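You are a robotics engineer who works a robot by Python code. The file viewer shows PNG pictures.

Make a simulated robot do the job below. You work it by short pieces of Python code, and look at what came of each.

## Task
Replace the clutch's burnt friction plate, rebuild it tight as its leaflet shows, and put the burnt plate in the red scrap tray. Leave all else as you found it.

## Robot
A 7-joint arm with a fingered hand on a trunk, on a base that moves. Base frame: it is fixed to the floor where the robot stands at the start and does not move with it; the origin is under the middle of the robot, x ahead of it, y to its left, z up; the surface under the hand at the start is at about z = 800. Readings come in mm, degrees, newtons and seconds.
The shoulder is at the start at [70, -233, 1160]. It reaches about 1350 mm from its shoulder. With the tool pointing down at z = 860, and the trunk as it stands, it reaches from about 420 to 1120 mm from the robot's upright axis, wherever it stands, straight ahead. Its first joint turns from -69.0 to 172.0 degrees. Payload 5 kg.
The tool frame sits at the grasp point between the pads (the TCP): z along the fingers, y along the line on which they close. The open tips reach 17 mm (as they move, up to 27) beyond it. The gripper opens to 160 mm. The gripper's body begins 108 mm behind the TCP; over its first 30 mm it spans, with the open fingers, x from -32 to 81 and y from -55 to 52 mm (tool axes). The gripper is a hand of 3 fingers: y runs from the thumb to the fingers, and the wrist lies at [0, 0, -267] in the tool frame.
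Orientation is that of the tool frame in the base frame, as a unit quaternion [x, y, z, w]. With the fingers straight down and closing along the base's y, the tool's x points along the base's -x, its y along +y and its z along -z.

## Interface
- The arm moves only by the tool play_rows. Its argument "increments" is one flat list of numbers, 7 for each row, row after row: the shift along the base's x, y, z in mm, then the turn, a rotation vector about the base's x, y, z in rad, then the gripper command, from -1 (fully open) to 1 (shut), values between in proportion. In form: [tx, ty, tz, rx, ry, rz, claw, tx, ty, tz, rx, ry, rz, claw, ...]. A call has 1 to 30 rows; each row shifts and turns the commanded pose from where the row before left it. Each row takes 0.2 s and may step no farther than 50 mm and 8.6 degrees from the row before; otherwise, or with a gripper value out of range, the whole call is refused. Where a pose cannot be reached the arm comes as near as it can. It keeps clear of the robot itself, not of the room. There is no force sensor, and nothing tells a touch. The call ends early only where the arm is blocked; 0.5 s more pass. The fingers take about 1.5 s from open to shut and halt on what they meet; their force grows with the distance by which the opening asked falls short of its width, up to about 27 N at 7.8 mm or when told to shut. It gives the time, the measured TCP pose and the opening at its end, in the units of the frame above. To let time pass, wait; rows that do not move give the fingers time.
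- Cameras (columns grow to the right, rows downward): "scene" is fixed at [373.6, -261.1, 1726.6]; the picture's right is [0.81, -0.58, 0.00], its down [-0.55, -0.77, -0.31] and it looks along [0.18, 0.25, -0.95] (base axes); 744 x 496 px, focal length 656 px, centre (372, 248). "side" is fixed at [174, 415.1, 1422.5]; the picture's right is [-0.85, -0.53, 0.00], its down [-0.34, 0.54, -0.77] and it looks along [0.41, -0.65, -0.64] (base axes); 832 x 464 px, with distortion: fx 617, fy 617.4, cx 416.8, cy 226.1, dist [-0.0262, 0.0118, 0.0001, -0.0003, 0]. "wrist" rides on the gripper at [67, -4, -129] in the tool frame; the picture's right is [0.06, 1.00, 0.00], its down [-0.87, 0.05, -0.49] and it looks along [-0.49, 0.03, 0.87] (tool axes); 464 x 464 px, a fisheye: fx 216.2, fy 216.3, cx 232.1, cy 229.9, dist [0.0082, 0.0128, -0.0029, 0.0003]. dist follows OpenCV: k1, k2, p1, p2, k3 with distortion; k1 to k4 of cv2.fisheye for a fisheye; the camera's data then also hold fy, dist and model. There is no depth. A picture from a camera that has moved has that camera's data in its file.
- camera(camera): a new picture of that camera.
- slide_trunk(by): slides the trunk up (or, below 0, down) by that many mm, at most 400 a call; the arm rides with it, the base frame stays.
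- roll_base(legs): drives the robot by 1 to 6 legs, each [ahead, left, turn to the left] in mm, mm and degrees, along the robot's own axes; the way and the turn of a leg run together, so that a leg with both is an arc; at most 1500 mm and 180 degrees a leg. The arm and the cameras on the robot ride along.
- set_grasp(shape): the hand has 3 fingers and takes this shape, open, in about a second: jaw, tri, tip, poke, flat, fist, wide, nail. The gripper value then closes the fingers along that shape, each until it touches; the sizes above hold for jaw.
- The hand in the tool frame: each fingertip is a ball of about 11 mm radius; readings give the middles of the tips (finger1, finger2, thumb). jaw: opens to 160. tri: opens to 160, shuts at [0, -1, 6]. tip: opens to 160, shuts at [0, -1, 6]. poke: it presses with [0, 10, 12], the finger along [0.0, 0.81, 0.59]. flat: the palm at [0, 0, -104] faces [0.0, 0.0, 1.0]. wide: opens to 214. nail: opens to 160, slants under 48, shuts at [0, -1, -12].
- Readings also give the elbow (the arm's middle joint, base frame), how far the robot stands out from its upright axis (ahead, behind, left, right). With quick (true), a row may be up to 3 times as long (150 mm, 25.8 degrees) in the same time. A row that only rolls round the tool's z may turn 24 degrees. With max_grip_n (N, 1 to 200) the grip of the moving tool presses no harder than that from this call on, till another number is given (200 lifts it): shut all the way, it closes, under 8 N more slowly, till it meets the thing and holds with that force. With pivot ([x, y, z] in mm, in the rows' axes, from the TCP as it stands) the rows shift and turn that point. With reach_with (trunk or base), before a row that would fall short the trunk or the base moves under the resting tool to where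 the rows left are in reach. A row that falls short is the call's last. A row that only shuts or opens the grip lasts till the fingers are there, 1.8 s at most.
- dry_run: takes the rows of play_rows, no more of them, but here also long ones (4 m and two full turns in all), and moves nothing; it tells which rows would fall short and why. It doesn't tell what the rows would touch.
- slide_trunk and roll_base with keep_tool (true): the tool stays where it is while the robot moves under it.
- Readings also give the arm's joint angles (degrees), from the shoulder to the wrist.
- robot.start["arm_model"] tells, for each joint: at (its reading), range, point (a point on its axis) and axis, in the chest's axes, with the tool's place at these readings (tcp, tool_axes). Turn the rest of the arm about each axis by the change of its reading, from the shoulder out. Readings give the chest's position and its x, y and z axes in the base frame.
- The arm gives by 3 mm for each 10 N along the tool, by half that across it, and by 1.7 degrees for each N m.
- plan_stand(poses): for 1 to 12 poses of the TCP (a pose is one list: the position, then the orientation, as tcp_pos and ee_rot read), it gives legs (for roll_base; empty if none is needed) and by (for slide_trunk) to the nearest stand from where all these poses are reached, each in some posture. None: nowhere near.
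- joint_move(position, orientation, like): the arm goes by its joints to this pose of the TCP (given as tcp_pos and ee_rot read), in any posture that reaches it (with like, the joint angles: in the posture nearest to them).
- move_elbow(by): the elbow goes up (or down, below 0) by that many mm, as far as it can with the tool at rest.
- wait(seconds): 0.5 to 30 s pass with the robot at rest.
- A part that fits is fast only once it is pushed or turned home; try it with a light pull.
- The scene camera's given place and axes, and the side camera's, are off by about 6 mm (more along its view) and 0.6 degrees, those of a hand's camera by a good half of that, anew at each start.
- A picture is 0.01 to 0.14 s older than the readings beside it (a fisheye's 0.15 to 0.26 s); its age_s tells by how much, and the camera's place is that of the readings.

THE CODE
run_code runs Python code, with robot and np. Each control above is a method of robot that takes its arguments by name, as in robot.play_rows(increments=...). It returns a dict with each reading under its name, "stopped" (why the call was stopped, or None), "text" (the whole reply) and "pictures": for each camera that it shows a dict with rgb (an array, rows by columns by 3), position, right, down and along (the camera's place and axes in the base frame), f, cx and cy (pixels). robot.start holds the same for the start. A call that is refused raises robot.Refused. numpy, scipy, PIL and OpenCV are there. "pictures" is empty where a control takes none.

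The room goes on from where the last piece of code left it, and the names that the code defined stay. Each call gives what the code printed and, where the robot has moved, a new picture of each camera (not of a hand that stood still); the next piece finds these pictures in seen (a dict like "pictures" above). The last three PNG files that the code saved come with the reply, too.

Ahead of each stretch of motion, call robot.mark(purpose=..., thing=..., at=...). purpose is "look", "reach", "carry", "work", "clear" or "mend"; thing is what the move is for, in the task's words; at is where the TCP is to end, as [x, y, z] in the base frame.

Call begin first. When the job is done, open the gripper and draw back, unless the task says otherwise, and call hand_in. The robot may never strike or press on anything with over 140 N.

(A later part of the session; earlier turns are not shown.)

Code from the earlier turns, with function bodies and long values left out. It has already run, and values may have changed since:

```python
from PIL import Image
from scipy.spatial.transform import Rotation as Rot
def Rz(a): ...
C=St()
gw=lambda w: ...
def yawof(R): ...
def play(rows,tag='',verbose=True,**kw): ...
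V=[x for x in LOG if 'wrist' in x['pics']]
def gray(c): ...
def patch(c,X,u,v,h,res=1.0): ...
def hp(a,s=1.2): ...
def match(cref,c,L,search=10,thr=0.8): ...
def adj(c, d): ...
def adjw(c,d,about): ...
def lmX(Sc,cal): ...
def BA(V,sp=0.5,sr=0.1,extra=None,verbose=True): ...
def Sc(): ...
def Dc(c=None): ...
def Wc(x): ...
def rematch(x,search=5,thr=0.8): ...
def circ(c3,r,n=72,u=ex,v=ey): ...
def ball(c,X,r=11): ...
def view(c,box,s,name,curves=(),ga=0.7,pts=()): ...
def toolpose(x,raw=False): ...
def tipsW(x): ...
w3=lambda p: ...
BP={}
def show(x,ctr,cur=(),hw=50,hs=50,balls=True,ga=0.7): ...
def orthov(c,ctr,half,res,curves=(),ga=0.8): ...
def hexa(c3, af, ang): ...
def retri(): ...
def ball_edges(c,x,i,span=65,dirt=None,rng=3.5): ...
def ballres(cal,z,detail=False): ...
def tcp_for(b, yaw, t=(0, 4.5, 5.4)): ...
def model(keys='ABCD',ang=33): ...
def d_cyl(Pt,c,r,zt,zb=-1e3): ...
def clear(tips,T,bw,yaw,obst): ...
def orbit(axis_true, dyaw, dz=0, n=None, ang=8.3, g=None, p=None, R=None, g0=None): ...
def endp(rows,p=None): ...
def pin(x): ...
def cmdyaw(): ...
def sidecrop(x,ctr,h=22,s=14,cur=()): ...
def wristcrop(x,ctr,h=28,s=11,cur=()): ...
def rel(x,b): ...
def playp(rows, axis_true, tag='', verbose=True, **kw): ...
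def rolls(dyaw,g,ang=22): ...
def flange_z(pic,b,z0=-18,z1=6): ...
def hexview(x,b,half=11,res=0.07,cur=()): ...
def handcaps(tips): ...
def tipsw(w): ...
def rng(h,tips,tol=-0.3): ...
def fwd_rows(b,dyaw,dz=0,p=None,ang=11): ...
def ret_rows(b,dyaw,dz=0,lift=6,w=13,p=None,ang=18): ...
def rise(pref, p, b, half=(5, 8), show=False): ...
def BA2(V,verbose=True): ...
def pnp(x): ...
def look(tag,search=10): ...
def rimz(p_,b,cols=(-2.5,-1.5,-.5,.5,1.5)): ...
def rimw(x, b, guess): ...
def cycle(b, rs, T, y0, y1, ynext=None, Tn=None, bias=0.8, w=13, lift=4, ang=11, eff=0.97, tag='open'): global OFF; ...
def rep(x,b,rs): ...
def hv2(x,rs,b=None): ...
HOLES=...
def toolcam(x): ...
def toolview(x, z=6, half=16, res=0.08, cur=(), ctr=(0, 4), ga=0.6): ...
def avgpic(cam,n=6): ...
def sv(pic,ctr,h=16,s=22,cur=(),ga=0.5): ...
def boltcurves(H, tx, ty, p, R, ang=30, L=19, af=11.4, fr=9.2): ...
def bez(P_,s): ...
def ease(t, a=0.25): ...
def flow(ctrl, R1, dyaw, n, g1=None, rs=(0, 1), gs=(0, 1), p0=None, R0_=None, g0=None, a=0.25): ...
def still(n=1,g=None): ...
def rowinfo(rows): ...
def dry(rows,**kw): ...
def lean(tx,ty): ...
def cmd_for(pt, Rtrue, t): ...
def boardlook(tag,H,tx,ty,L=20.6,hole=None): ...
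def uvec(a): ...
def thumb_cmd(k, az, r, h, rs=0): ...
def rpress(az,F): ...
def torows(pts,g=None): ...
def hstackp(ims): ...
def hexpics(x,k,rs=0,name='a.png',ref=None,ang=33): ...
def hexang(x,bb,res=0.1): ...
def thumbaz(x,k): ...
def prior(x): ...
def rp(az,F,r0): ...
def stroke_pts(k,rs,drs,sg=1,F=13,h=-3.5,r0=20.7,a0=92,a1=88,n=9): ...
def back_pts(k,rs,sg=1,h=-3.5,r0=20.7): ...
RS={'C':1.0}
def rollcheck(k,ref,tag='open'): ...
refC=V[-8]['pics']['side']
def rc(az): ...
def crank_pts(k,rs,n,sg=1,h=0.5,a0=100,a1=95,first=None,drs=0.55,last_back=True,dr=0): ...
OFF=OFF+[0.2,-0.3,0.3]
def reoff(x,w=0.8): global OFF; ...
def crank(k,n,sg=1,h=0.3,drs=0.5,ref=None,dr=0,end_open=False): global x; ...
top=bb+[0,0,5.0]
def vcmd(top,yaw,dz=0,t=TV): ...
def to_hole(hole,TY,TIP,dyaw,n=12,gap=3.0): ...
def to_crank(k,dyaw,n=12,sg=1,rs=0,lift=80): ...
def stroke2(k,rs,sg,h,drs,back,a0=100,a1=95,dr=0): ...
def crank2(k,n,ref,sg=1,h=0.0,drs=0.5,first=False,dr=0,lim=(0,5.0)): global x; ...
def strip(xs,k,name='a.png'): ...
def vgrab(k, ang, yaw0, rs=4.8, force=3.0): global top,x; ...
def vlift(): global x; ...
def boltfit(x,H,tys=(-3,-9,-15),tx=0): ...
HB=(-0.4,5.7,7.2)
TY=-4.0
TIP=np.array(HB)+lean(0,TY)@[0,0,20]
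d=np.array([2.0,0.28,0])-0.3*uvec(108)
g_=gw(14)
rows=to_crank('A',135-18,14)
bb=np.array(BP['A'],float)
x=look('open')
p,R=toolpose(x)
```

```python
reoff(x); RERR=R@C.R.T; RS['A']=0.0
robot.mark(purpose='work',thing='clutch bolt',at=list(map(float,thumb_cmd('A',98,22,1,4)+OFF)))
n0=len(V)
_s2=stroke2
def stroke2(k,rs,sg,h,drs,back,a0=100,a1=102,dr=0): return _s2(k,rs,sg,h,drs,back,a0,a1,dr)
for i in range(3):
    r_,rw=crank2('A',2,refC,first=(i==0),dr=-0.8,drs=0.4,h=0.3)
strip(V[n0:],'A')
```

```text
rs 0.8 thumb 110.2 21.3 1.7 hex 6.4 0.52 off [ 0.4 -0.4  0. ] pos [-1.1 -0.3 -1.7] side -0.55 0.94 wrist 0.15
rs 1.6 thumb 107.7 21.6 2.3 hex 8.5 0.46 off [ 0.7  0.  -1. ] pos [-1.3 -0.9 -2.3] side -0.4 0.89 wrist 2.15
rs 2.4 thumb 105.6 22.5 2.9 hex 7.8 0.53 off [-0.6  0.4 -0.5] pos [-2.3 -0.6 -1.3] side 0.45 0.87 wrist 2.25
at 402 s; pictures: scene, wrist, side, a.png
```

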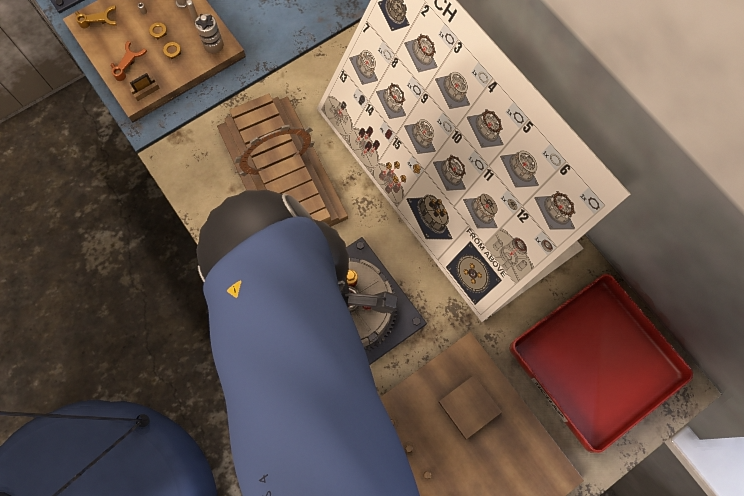

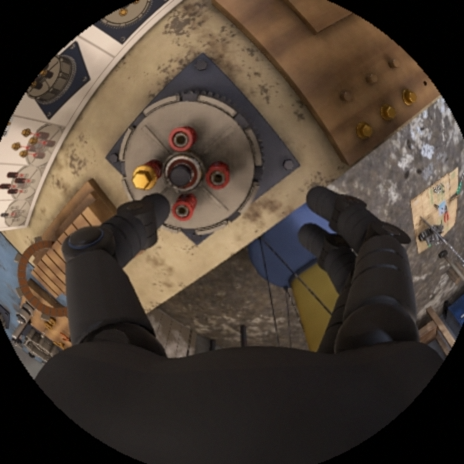

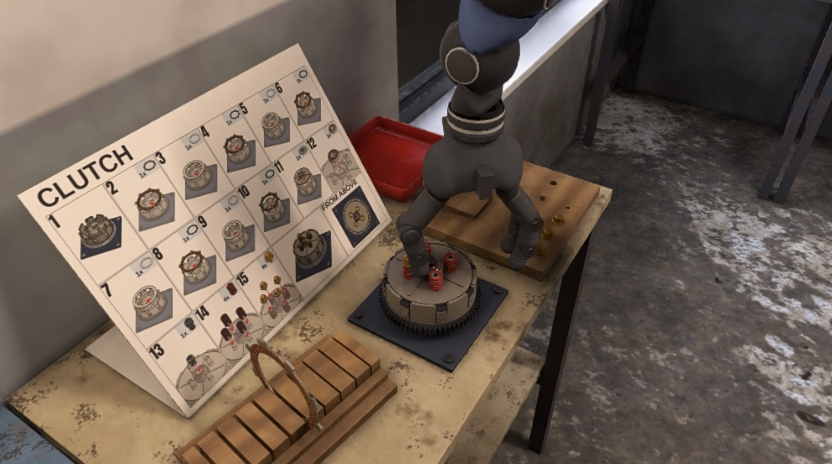

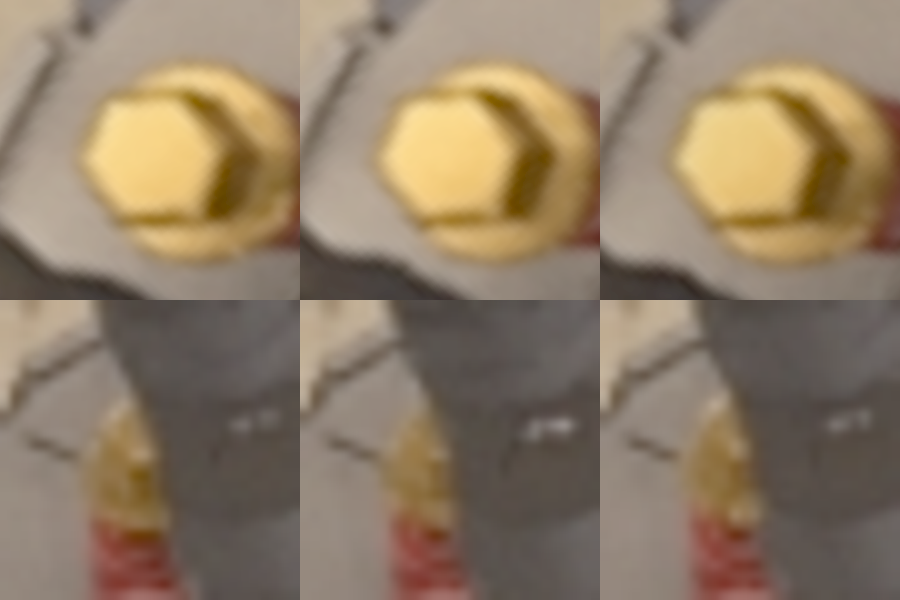

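```python
def stroke2(k,rs,sg,h,drs,back,a0=100,a1=98,dr=0):
    P_=[thumb_cmd(k,sg*a,r_,h+0.5,rs) for a,r_ in ((62,26),(12,26),(-38,26),(-84,25),(-a0-3,21.5))] if back else [thumb_cmd(k,-sg*a0,22,h+7,rs),thumb_cmd(k,-sg*a0,21.5,h+0.5,rs)]
    P_+=[thumb_cmd(k,-sg*(a0+2),rc(a0)+0.3+dr,h,rs)]
    for a in (-92,-70,-42,-12,18,48,76,92,a1): P_.append(thumb_cmd(k,sg*a,rc(a)+dr,h,rs+sg*drs*(a+a0)/(a0+a1)))
    P_.append(thumb_cmd(k,sg*(a1+2),22,h+0.5,rs+sg*drs))
    return P_
def crank2(k,n,ref,sg=1,h=0.0,drs=0.5,first=False,dr=0,lim=(0,5.0)):
    global x
    bb=np.array(BP[k],float)
    for j in range(n):
        pts=stroke2(k,RS[k],sg,h,drs,back=not(first and j==0),dr=dr); RS[k]=float(np.clip(RS[k]+sg*drs,*lim))
        e=play(torows(pts)+(still(2) if j==n-1 else []),'crank',verbose=False)
    x=look('pull'); r_=rise(ref,x['pics']['side'],bb); rw=round(rimw(x,bb,RS[k])+8,2); rh=hexrise(x,k)
    print('rs %.1f'%RS[k],'thumb',*thumbaz(x,k),'hex',*hexang(x,bb+[0,0,RS[k]]),'off',(toolpose(x)[0]-C.p-OFF).round(1),'pos',(x['pos']-C.p-OFF).round(1),'side',*r_,'wrist',rw,'outline',rh)
    reoff(x); return r_,rh
def hexrise(x,k,z0=0):
    # height of the bolt from the middle of its golden outline, seen aslant by the hand camera
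    bb=np.array(BP[k],float); c=Wc(x); res=0.1; zc=bb+[0,0,RS.get(k,0)-6]
    im=orthov(c,zc,15,res,[],1.0).astype(float); n=len(im)
    gold=np.clip(((im[...,1]-im[...,2])/(im[...,0]+1)-0.15)/0.12,0,1)
    v,u=np.mgrid[:n,:n]; X=15-v*res; Y=15-u*res; gold*=np.hypot(X,Y)<14
    m=np.array([(gold*X).sum(),(gold*Y).sum()])/gold.sum(); d=zc-c['position']; s=d[:2]/-d[2]
    return round(RS.get(k,0)+m@s/(s@s),2)
print([hexrise(v,'A') for v in V[n0:]])
RS['D']=4; print([hexrise(v,'D') for v in V if v['tag']=='pull' and abs(yawof(toolpose(v)[1])+45)<1.5 and v['w']>80])
RS['A']=2.1; n0=len(V)
for i in range(2): r_,rw=crank2('A',2,refC,dr=-0.3,drs=0.45,h=0.3)
strip(V[n0:],'A')
```

```text
[np.float64(-0.36), np.float64(0.21), np.float64(0.97)]
[np.float64(0.43), np.float64(1.14), np.float64(1.55), np.float64(2.22), np.float64(3.03), np.float64(3.46), np.float64(3.88), np.float64(4.12)]
rs 3.0 thumb 105.0 22.3 4.5 hex 20.6 0.54 off [-1.  -0.4  0.9] pos [-2.3 -0.7 -0.2] side 0.65 0.82 wrist 3.45 outline 1.68
rs 3.9 thumb 103.6 22.8 5.4 hex 10.4 0.49 off [ 0.1  0.5 -0.3] pos [-1.9  0.5 -1.3] side 0.75 0.7 wrist 3.9 outline 2.07
at 417 s; pictures: scene, wrist, side, a.png
```

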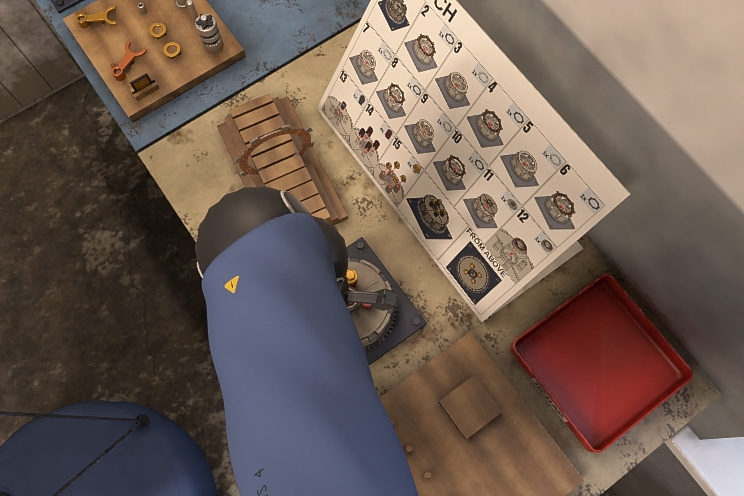

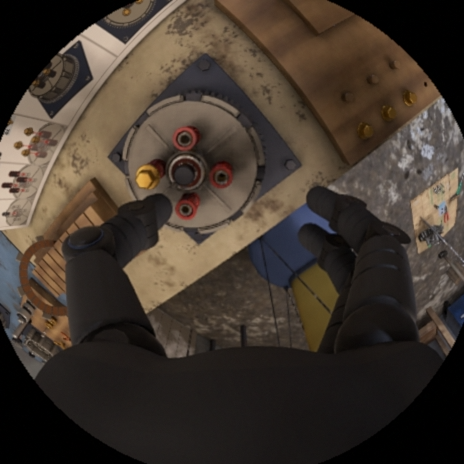

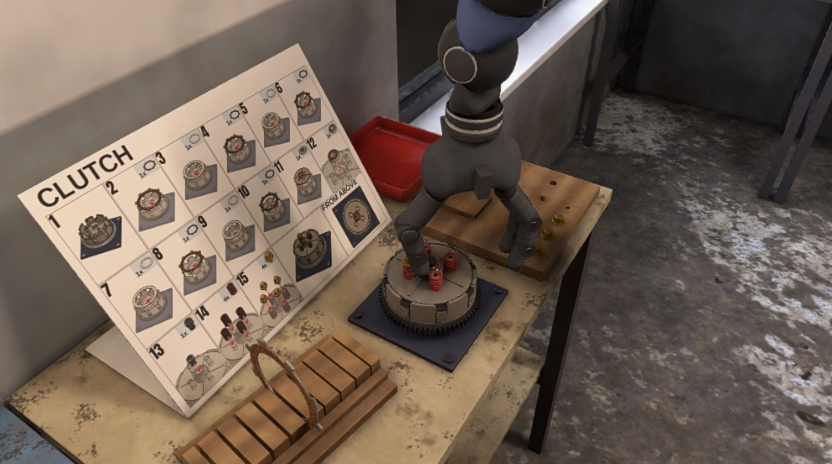

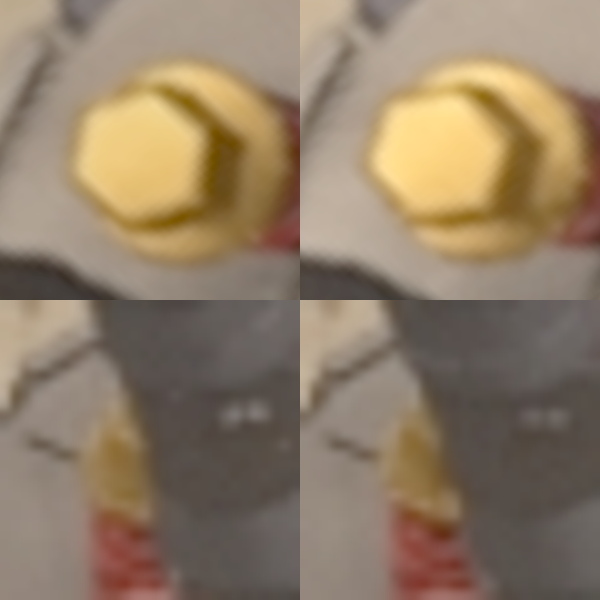

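```python
def stroke2(k,rs,sg,h,drs,back,a0=100,a1=98,dr=0):
    P_=[thumb_cmd(k,sg*a,r_,h+0.5,rs) for a,r_ in ((60,25.5),(12,25.5),(-36,25.5),(-78,24.5),(-a0-2,21.5))] if back else [thumb_cmd(k,-sg*a0,22,h+7,rs),thumb_cmd(k,-sg*a0,21.5,h+0.5,rs)]
    P_+=[thumb_cmd(k,-sg*(a0-1),rc(a0)+0.4+dr,h,rs)]
    for a in (-78,-52,-25,2,29,56,80,a1): P_.append(thumb_cmd(k,sg*a,rc(a)+dr,h,rs+sg*drs*(a+a0)/(a0+a1)))
    P_.append(thumb_cmd(k,sg*(a1+2),22,h+0.5,rs+sg*drs))
    return P_
RS['A']=3.2; n0=len(V)
for n in (3,2): r_,rw=crank2('A',n,refC,dr=-0.2,drs=0.33,h=0.3)
strip(V[n0:],'A')
```

```text
rs 4.2 thumb 105.0 22.6 5.1 hex 11.5 0.53 off [-1.2 -0.2 -0.5] pos [-1.7 -1.6 -1.6] side 2.5 0.83 wrist 3.49 outline 3.08
rs 4.9 thumb 102.0 20.5 5.9 hex 59.4 0.47 off [ 1.4 -1.1 -0.5] pos [ 1.  -2.3 -1.2] side 2.85 0.74 wrist 3.75 outline 3.65
at 435 s; pictures: scene, wrist, side, a.png
```

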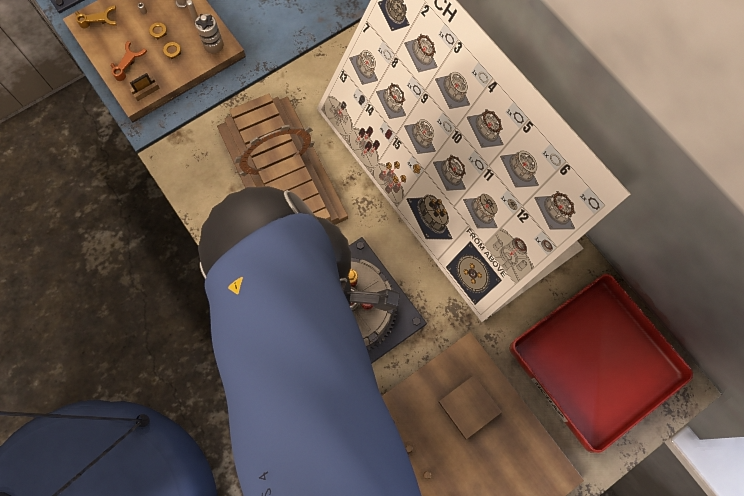

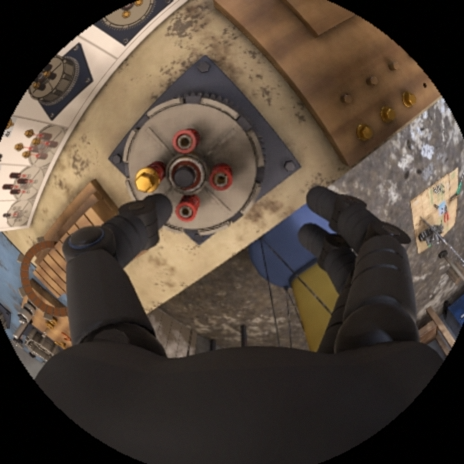

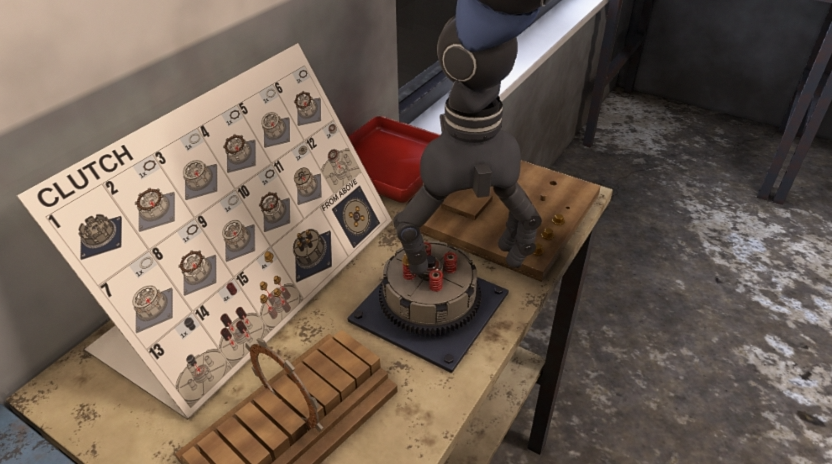

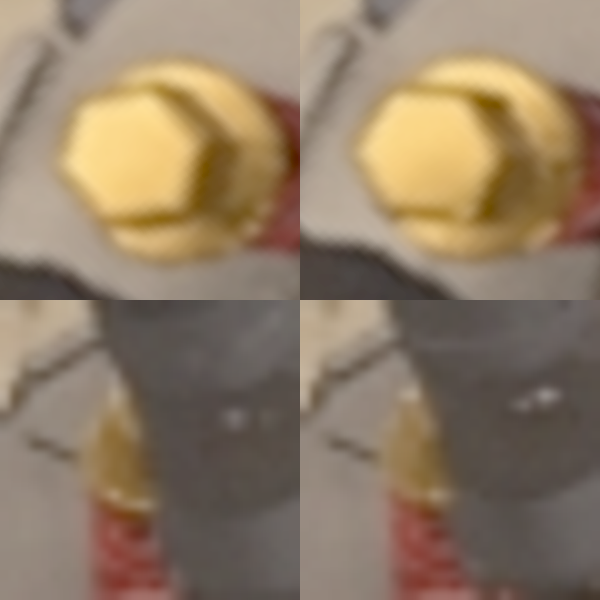

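```python
def vgrab(k,yaw,yaw0,rs=4.8,force=3.0,n=7):
    global x,top
    top=np.array(BP[k],float)+[0,0,rs]
    p1,R1=vcmd(top,yaw,10)
    robot.mark(purpose='reach',thing='clutch bolt',at=list(map(float,p1+OFF-[0,0,10])))
    rows=flow([C.p+[0,0,30],p1+[0,0,16],p1],R1,yaw-yaw0,n,g1=gw(12),gs=(0.15,0.9))+still(2,gw(12))
    e=play(rows,'over',verbose=False,quick=True)
    x=look('open'); print('off',toolpose(x)[0]-C.p-OFF,'hex',*hexang(x,top),'rel',rel(x,top)); reoff(x,1.0)
    Image.fromarray(toolview(x,16.8,16,0.06,[hexa(rel(x,top),11,90)])).save('b.png')
    p1,R1=vcmd(top,yaw,0)
    e=play(flow([p1],R1,0,3,g1=gw(9),a=0.34),'down',verbose=False)
    e=play(still(5,1),'shut',max_grip_n=force)
    x=look('pull'); print('off',toolpose(x)[0]-C.p-OFF,'rel',rel(x,top))
vgrab('A',89.5,135,n=8); xg=x
Image.fromarray(hstackp([toolview(x,6.8,16,0.06),sv(x['pics']['side'],top-[0,0,5],18,15)])).save('c.png')
vlift(); boltfit(x,(-0.5,5.5,7.0),(0,-5,-10))
```

```text
off [ 0.53 -0.64 -1.77] hex 53.4 0.36 rel [-0.69  5.25 14.99]
shut t 439.7 pos [493.5 -54.7 909.3] err [ 2.08  0.23 -3.37] rerr [ 0.02 -0.16  1.  ] yaw 89.8 w 0.0 
   tips [[14.6, 10.9, 7.3], [-14.8, 6.7, 6.6], [0.0, -11.9, 4.6]] q [ 121.3   22.8 -119.7  109.7  -65.1   20.9   -5.5]
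off [0.04 0.85 0.87] rel [0.81 4.7  7.64]
up t 442.0 pos [493.1 -52.4 928.7] err [ 1.74  1.73 -4.97] rerr [0.   0.01 0.98] yaw 99.8 w 0.0 
   tips [[15.5, 8.2, 5.6], [-15.4, 5.8, 5.6], [0.3, -7.7, 3.6]] q [ 123.5   22.6 -120.1  109.6  -64.8   23.1  -15.3]
off [-0.5   1.7  -0.08]
at 442 s; pictures: scene, wrist, side, b.png, c.png, a.png
```

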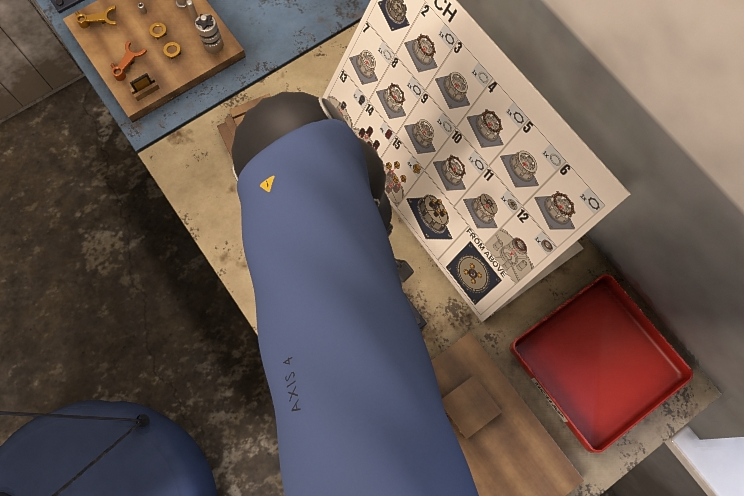

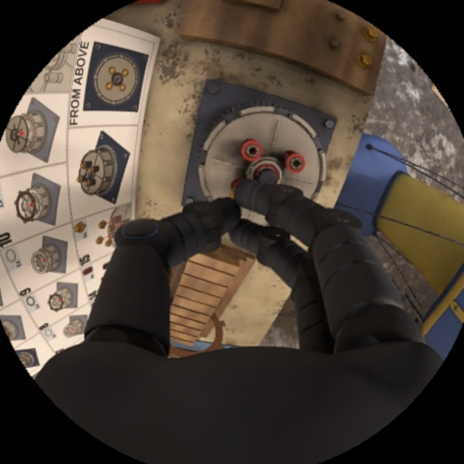

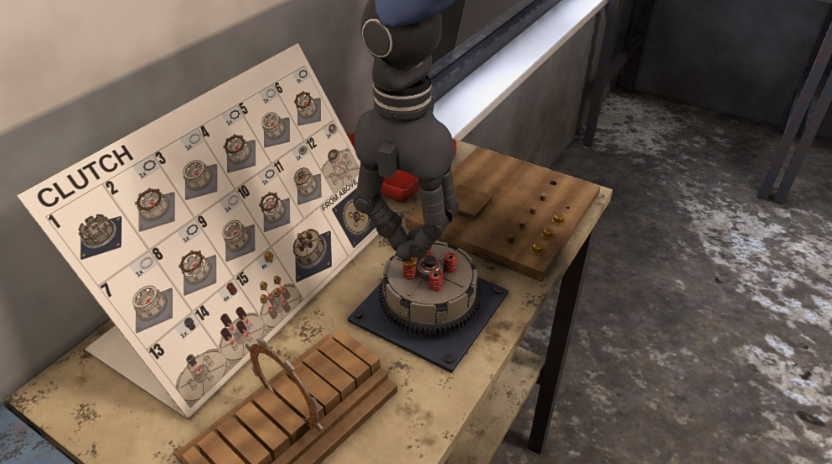

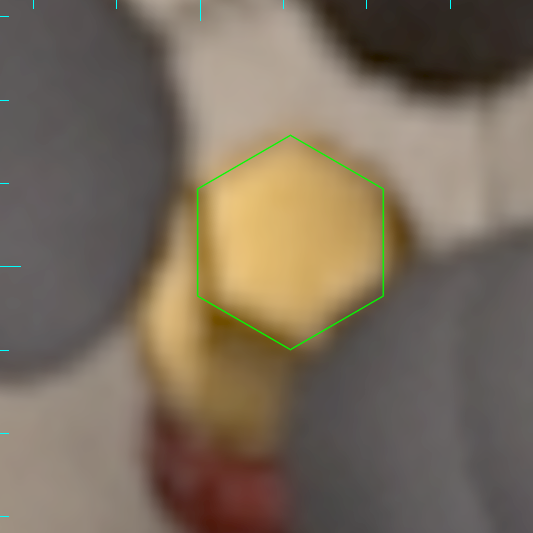

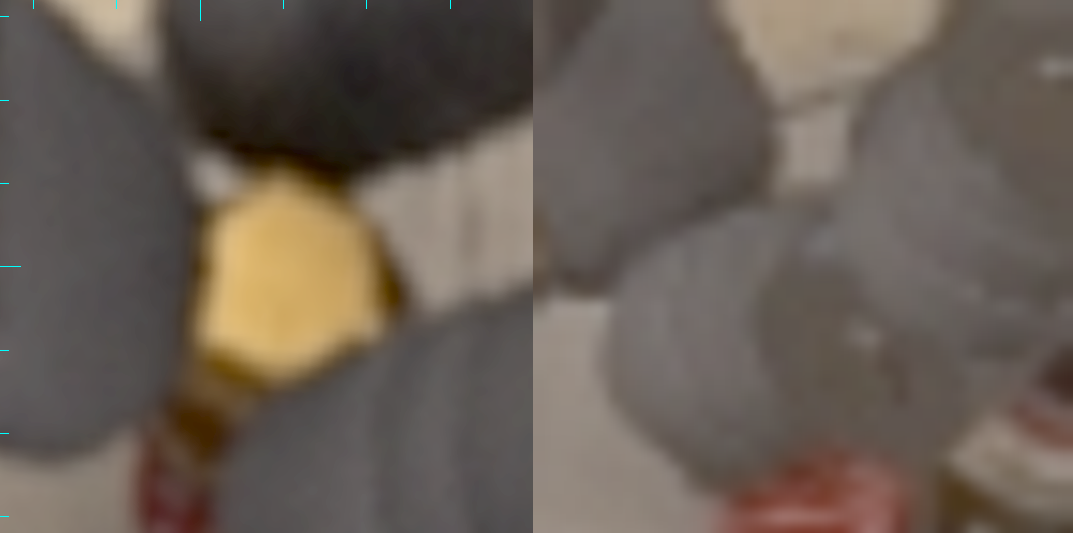

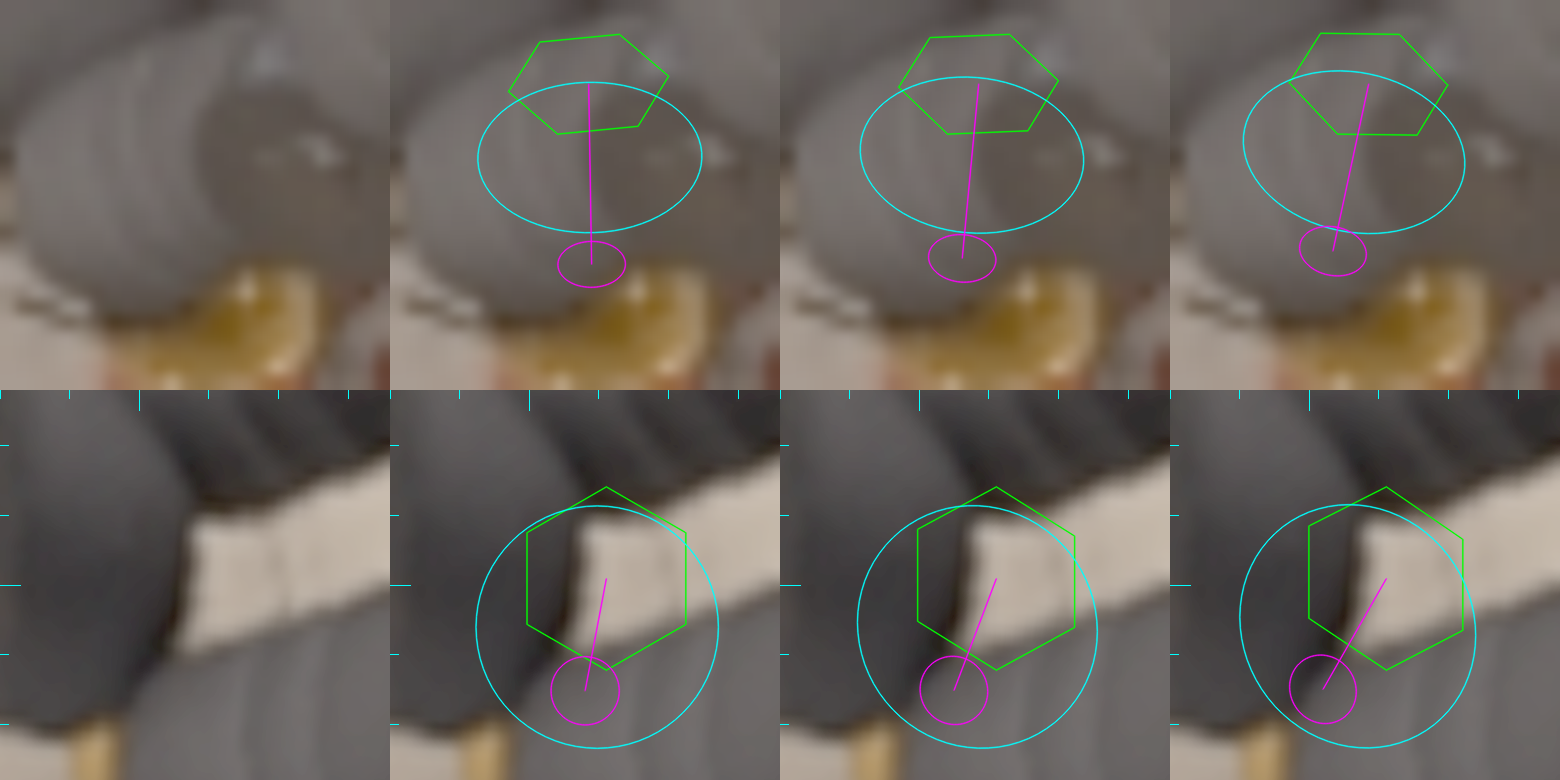

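```python
reoff(x,1.0); RERR=Rz(0.8)
p1,R1=vcmd(top,-25,10)
robot.mark(purpose='mend',thing='clutch bolt',at=list(map(float,p1+OFF-[0,0,10])))
rows=flow([p1+[0,0,6],p1],R1,-25-99.8,8,g1=gw(13),gs=(0,0.4),rs=(0,0.9))+still(2,gw(13)); rowinfo(rows)
e=play(rows,'over',verbose=False,quick=True)
x=look('open'); print('off',toolpose(x)[0]-C.p-OFF,'hex',*hexang(x,top),'rel',rel(x,top),rise(refC,x['pics']['side'],bb)); reoff(x,1.0)
Image.fromarray(hstackp([toolview(x,16.8,16,0.06,[hexa(rel(x,top),11,90)]),sv(x['pics']['side'],top-[0,0,5],18,15,[hexa(top,11,0),circ(top-[0,0,8],9.2)])])).save('b.png')
```

```text
10 rows, max step 2.5 mm, 20.4 deg
off [ 0.03 -1.77  0.16] hex 51.8 0.19 rel [ 0.77  6.21 16.96] (np.float64(-3.0), np.float64(0.35))
at 444 s; pictures: scene, wrist, side, b.png
```

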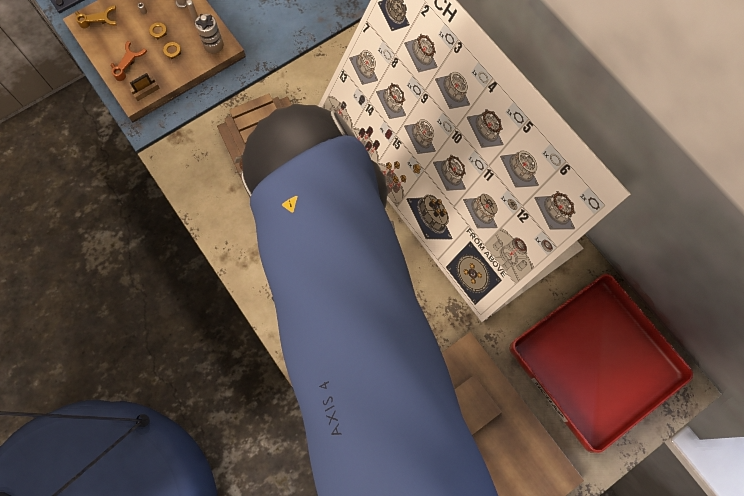

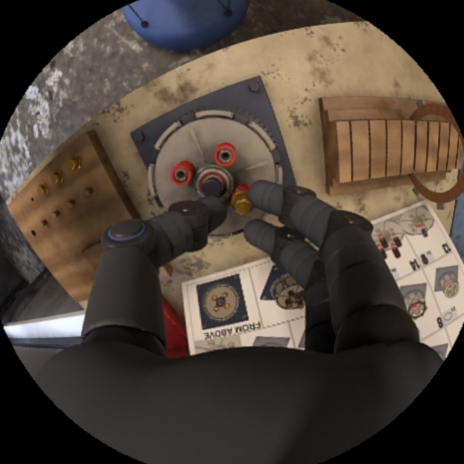

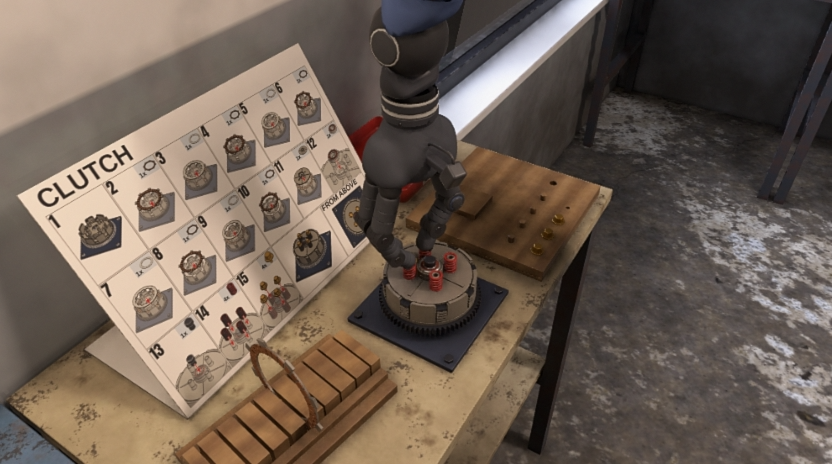

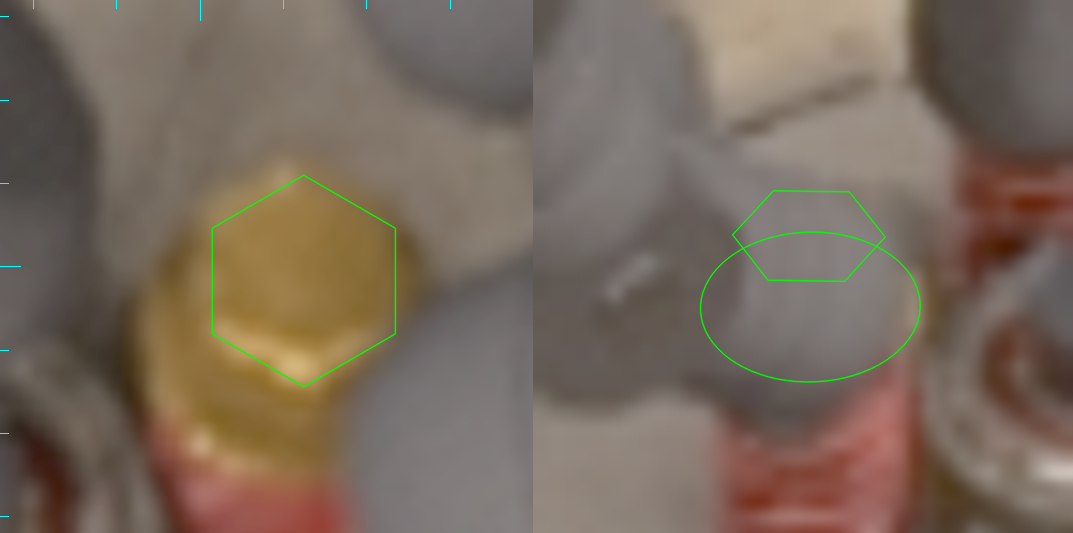

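```python
p1,R1=vcmd(top,-27,-0.3)
e=play(flow([p1],R1,-2,3,g1=gw(9),a=0.34),'down',verbose=False)
e=play(still(5,1),'shut',max_grip_n=7)
x=look('pull'); print('off',toolpose(x)[0]-C.p-OFF,'rel',rel(x,top)); xg=x
robot.mark(purpose='work',thing='clutch bolt',at=list(map(float,top+[0,0,8])))
rows=orbit(top,10,0.3,n=1,g=1); rows+=orbit(top,220,0.9,n=12,g=1,p=endp(rows))
e=play(rows+still(2),'turn',quick=True)
x=look('t'); print('off',toolpose(x)[0]-C.p-OFF,'rel',rel(x,top))
Image.fromarray(hstackp([toolview(xg,6.8,16,0.06),toolview(x,6.8,16,0.06),sv(x['pics']['side'],top-[0,0,5],18,15)])).save('a.png')
```

```text
shut t 446.4 pos [485.9 -59.7 909. ] err [ 0.69 -0.77 -3.28] rerr [0.03 0.11 0.84] yaw -27.0 w 0.0 
   tips [[15.3, 8.8, 5.2], [-15.1, 8.2, 4.4], [-0.1, -10.9, 3.9]] q [ 117.1   25.4 -113.4  110.   -71.3   19.   110. ]
off [-0.63 -0.54  1.12] rel [-0.31  5.37  7.61]
turn t 449.5 pos [486.9 -50.5 909.4] err [ 1.4   0.09 -4.08] rerr [0.18 0.27 0.76] yaw -157.0 w 0.0 
   tips [[15.3, 8.8, 5.2], [-15.2, 7.1, 5.4], [0.2, -10.3, 4.1]] q [ 125.9   20.2 -125.9  110.6  -58.1   24.  -116.4]
off [-0.11  1.87  1.49] rel [-0.56  6.38  9.19]
at 450 s; pictures: scene, wrist, side, a.png
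```

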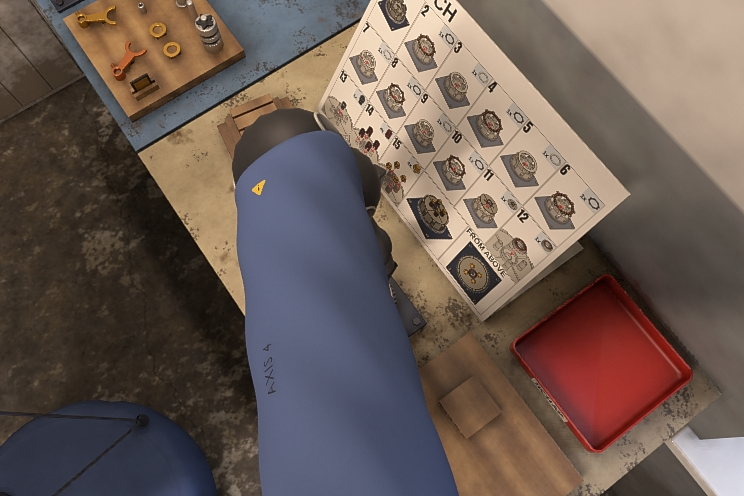

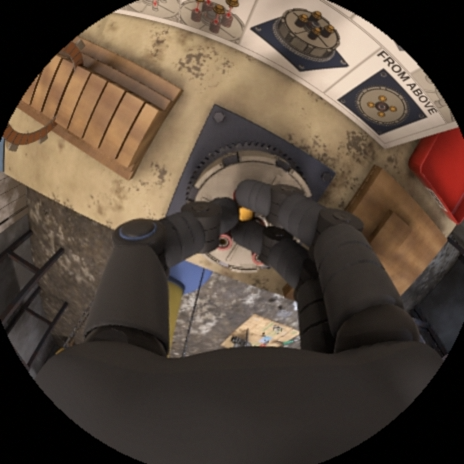

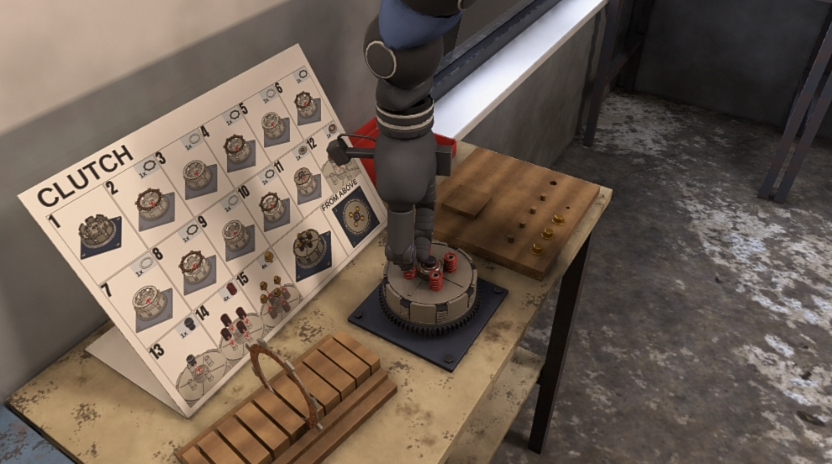

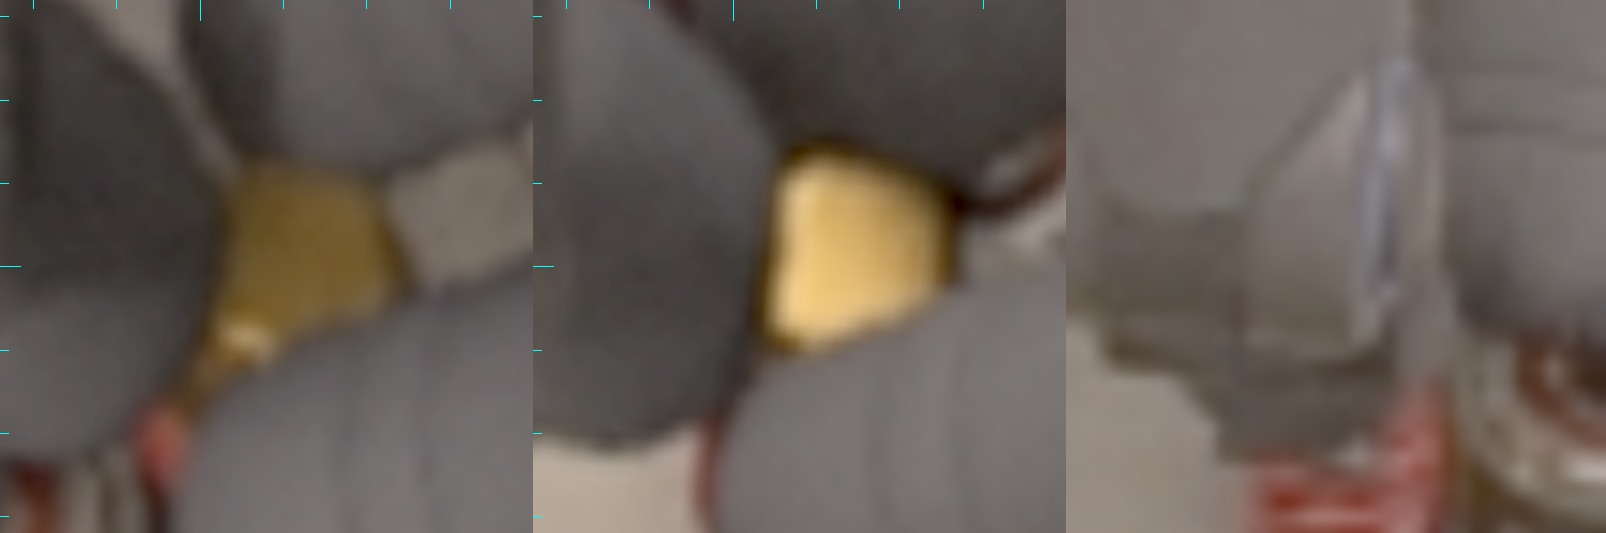

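```python
robot.mark(purpose='carry',thing='clutch bolt',at=list(map(float,C.p+OFF+[0,0,21])))
rows=[[0,0,dz,0,0,0,1] for dz in (1.5,2.5,3,4,6,4)]
e=play(rows+still(2),'up')
x=look('pull'); p,R=toolpose(x); print('off',p-C.p-OFF)
boltfit(x,(-0.7,7.6,8.0),(0,-5,-10))
```

```text
up t 451.2 pos [486.8 -50.8 930.3] err [ 1.3  -0.21 -4.18] rerr [0.09 0.13 0.4 ] yaw -157.4 w 0.0 
   tips [[15.2, 8.7, 6.1], [-15.3, 8.2, 5.4], [0.6, -8.7, 4.7]] q [ 127.3   20.5 -125.2  110.4  -59.    25.5 -116.3]
off [-0.22  1.73  0.66]
at 451 s; pictures: scene, wrist, side, a.png
```

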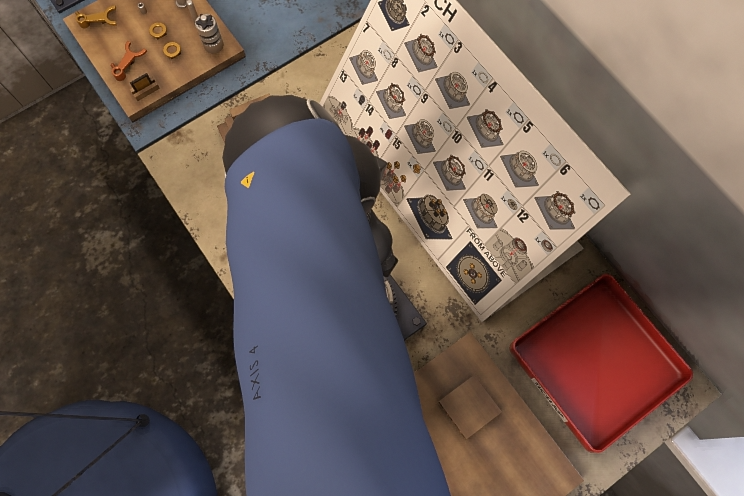

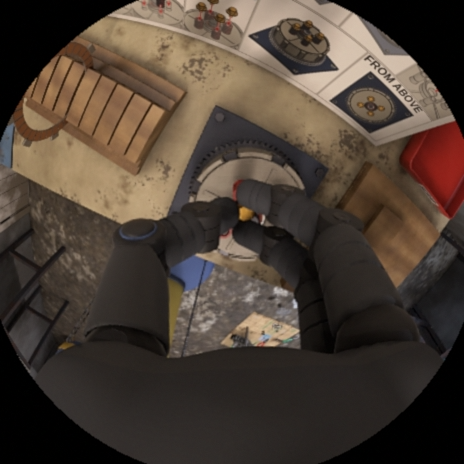

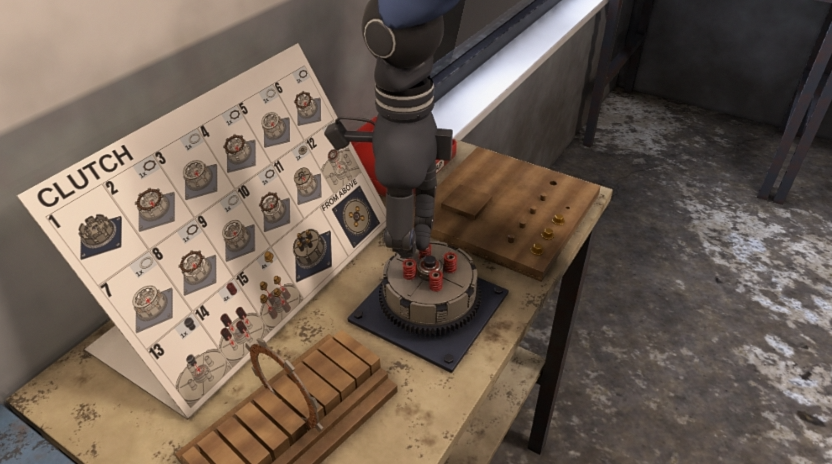

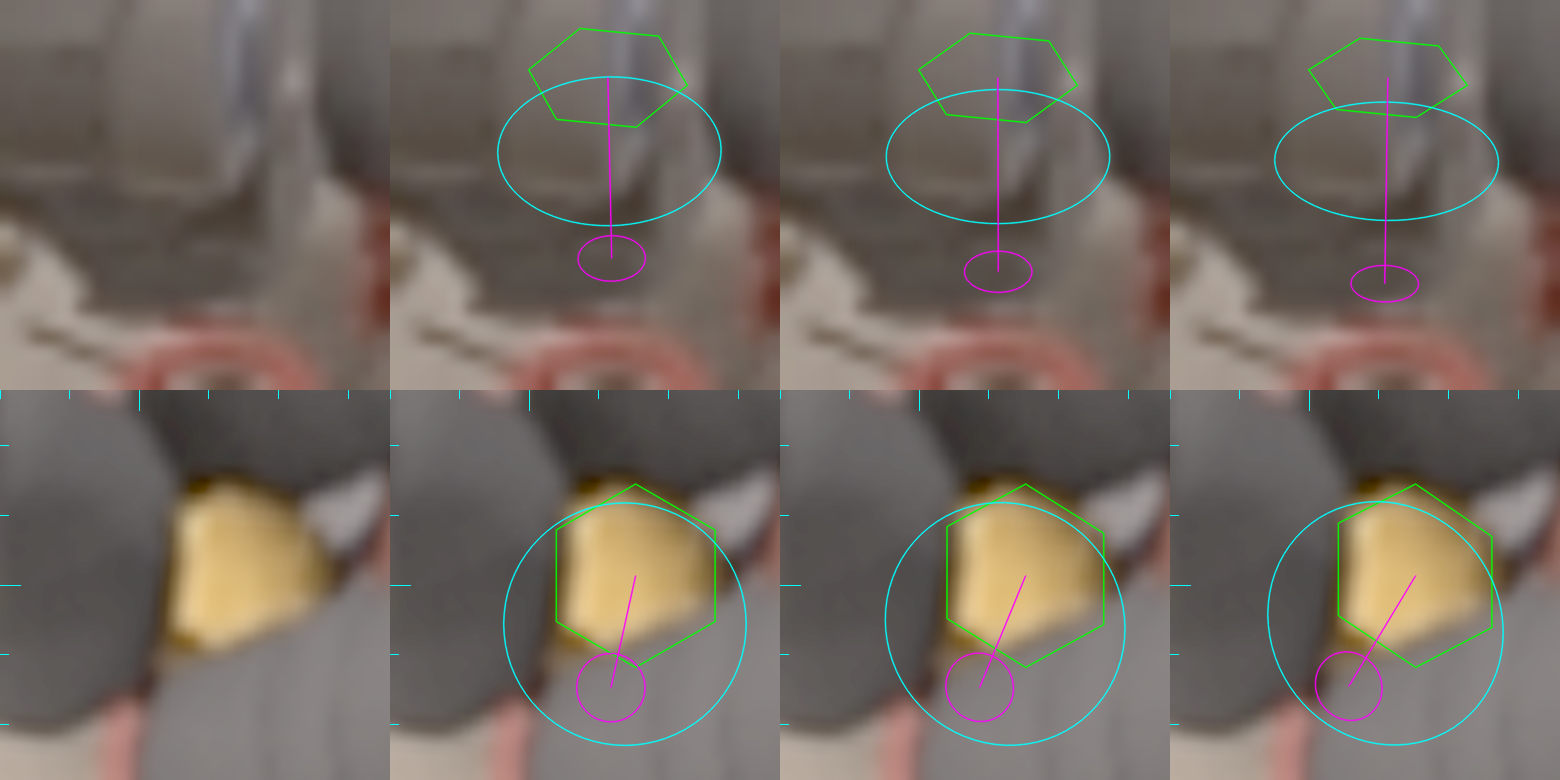

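```python
reoff(x); RERR=Rot.from_rotvec(np.radians([0.0,-0.05,0.65])).as_matrix()
HB=(-0.7,7.0,8.0); TY=-4.0; TIP=np.array(HB)+lean(0,TY)@[0,0,20]
rows=to_hole(HOLES[3],TY,TIP,18-202.6,n=15,gap=3.5)
e=play(rows,'over hole',quick=True,max_grip_n=4)
x=boardlook('open',HB,0,TY,L=20,hole=HOLES[3])
```

```text
17 rows, max step 33.1 mm, 16.1 deg
[[484.0, -55.0, 935.0], [480.0, -67.0, 937.0], [473.0, -88.0, 939.0], [463.0, -117.0, 940.0], [453.0, -149.0, 941.0], [442.0, -180.0, 941.0], [432.0, -211.0, 939.0], [421.0, -243.0, 937.0], [411.0, -274.0, 932.0], [401.0, -304.0, 925.0], [391.0, -334.0, 913.0], [385.0, -355.0, 893.0], [383.0, -362.0, 872.0], [383.0, -363.0, 859.0], [383.0, -363.0, 855.0], [383.0, -363.0, 855.0], [383.0, -363.0, 855.0]]
over hole t 454.7 pos [ 385.4 -363.7  850.8] err [ 2.66 -0.89 -3.76] rerr [ 0.07 -0.09  0.61] yaw 18.0 w 0.0 
   tips [[15.2, 8.7, 6.1], [-15.3, 8.2, 5.4], [0.6, -8.7, 4.7]] q [ 124.4   59.4 -127.6  124.2  -72.1   12.5   43.2]
pnp [ 383.97 -363.67  851.09] 14 off [ 1.23 -0.86 -3.47] pos-C [ 2.66 -0.89 -3.76] tips [[15.2, 8.7, 6.1], [-15.3, 8.2, 5.4], [0.6, -8.7, 4.7]]
tip [ 382.28 -356.28  823.6 ]
at 455 s; pictures: scene, wrist, side, a.png
```

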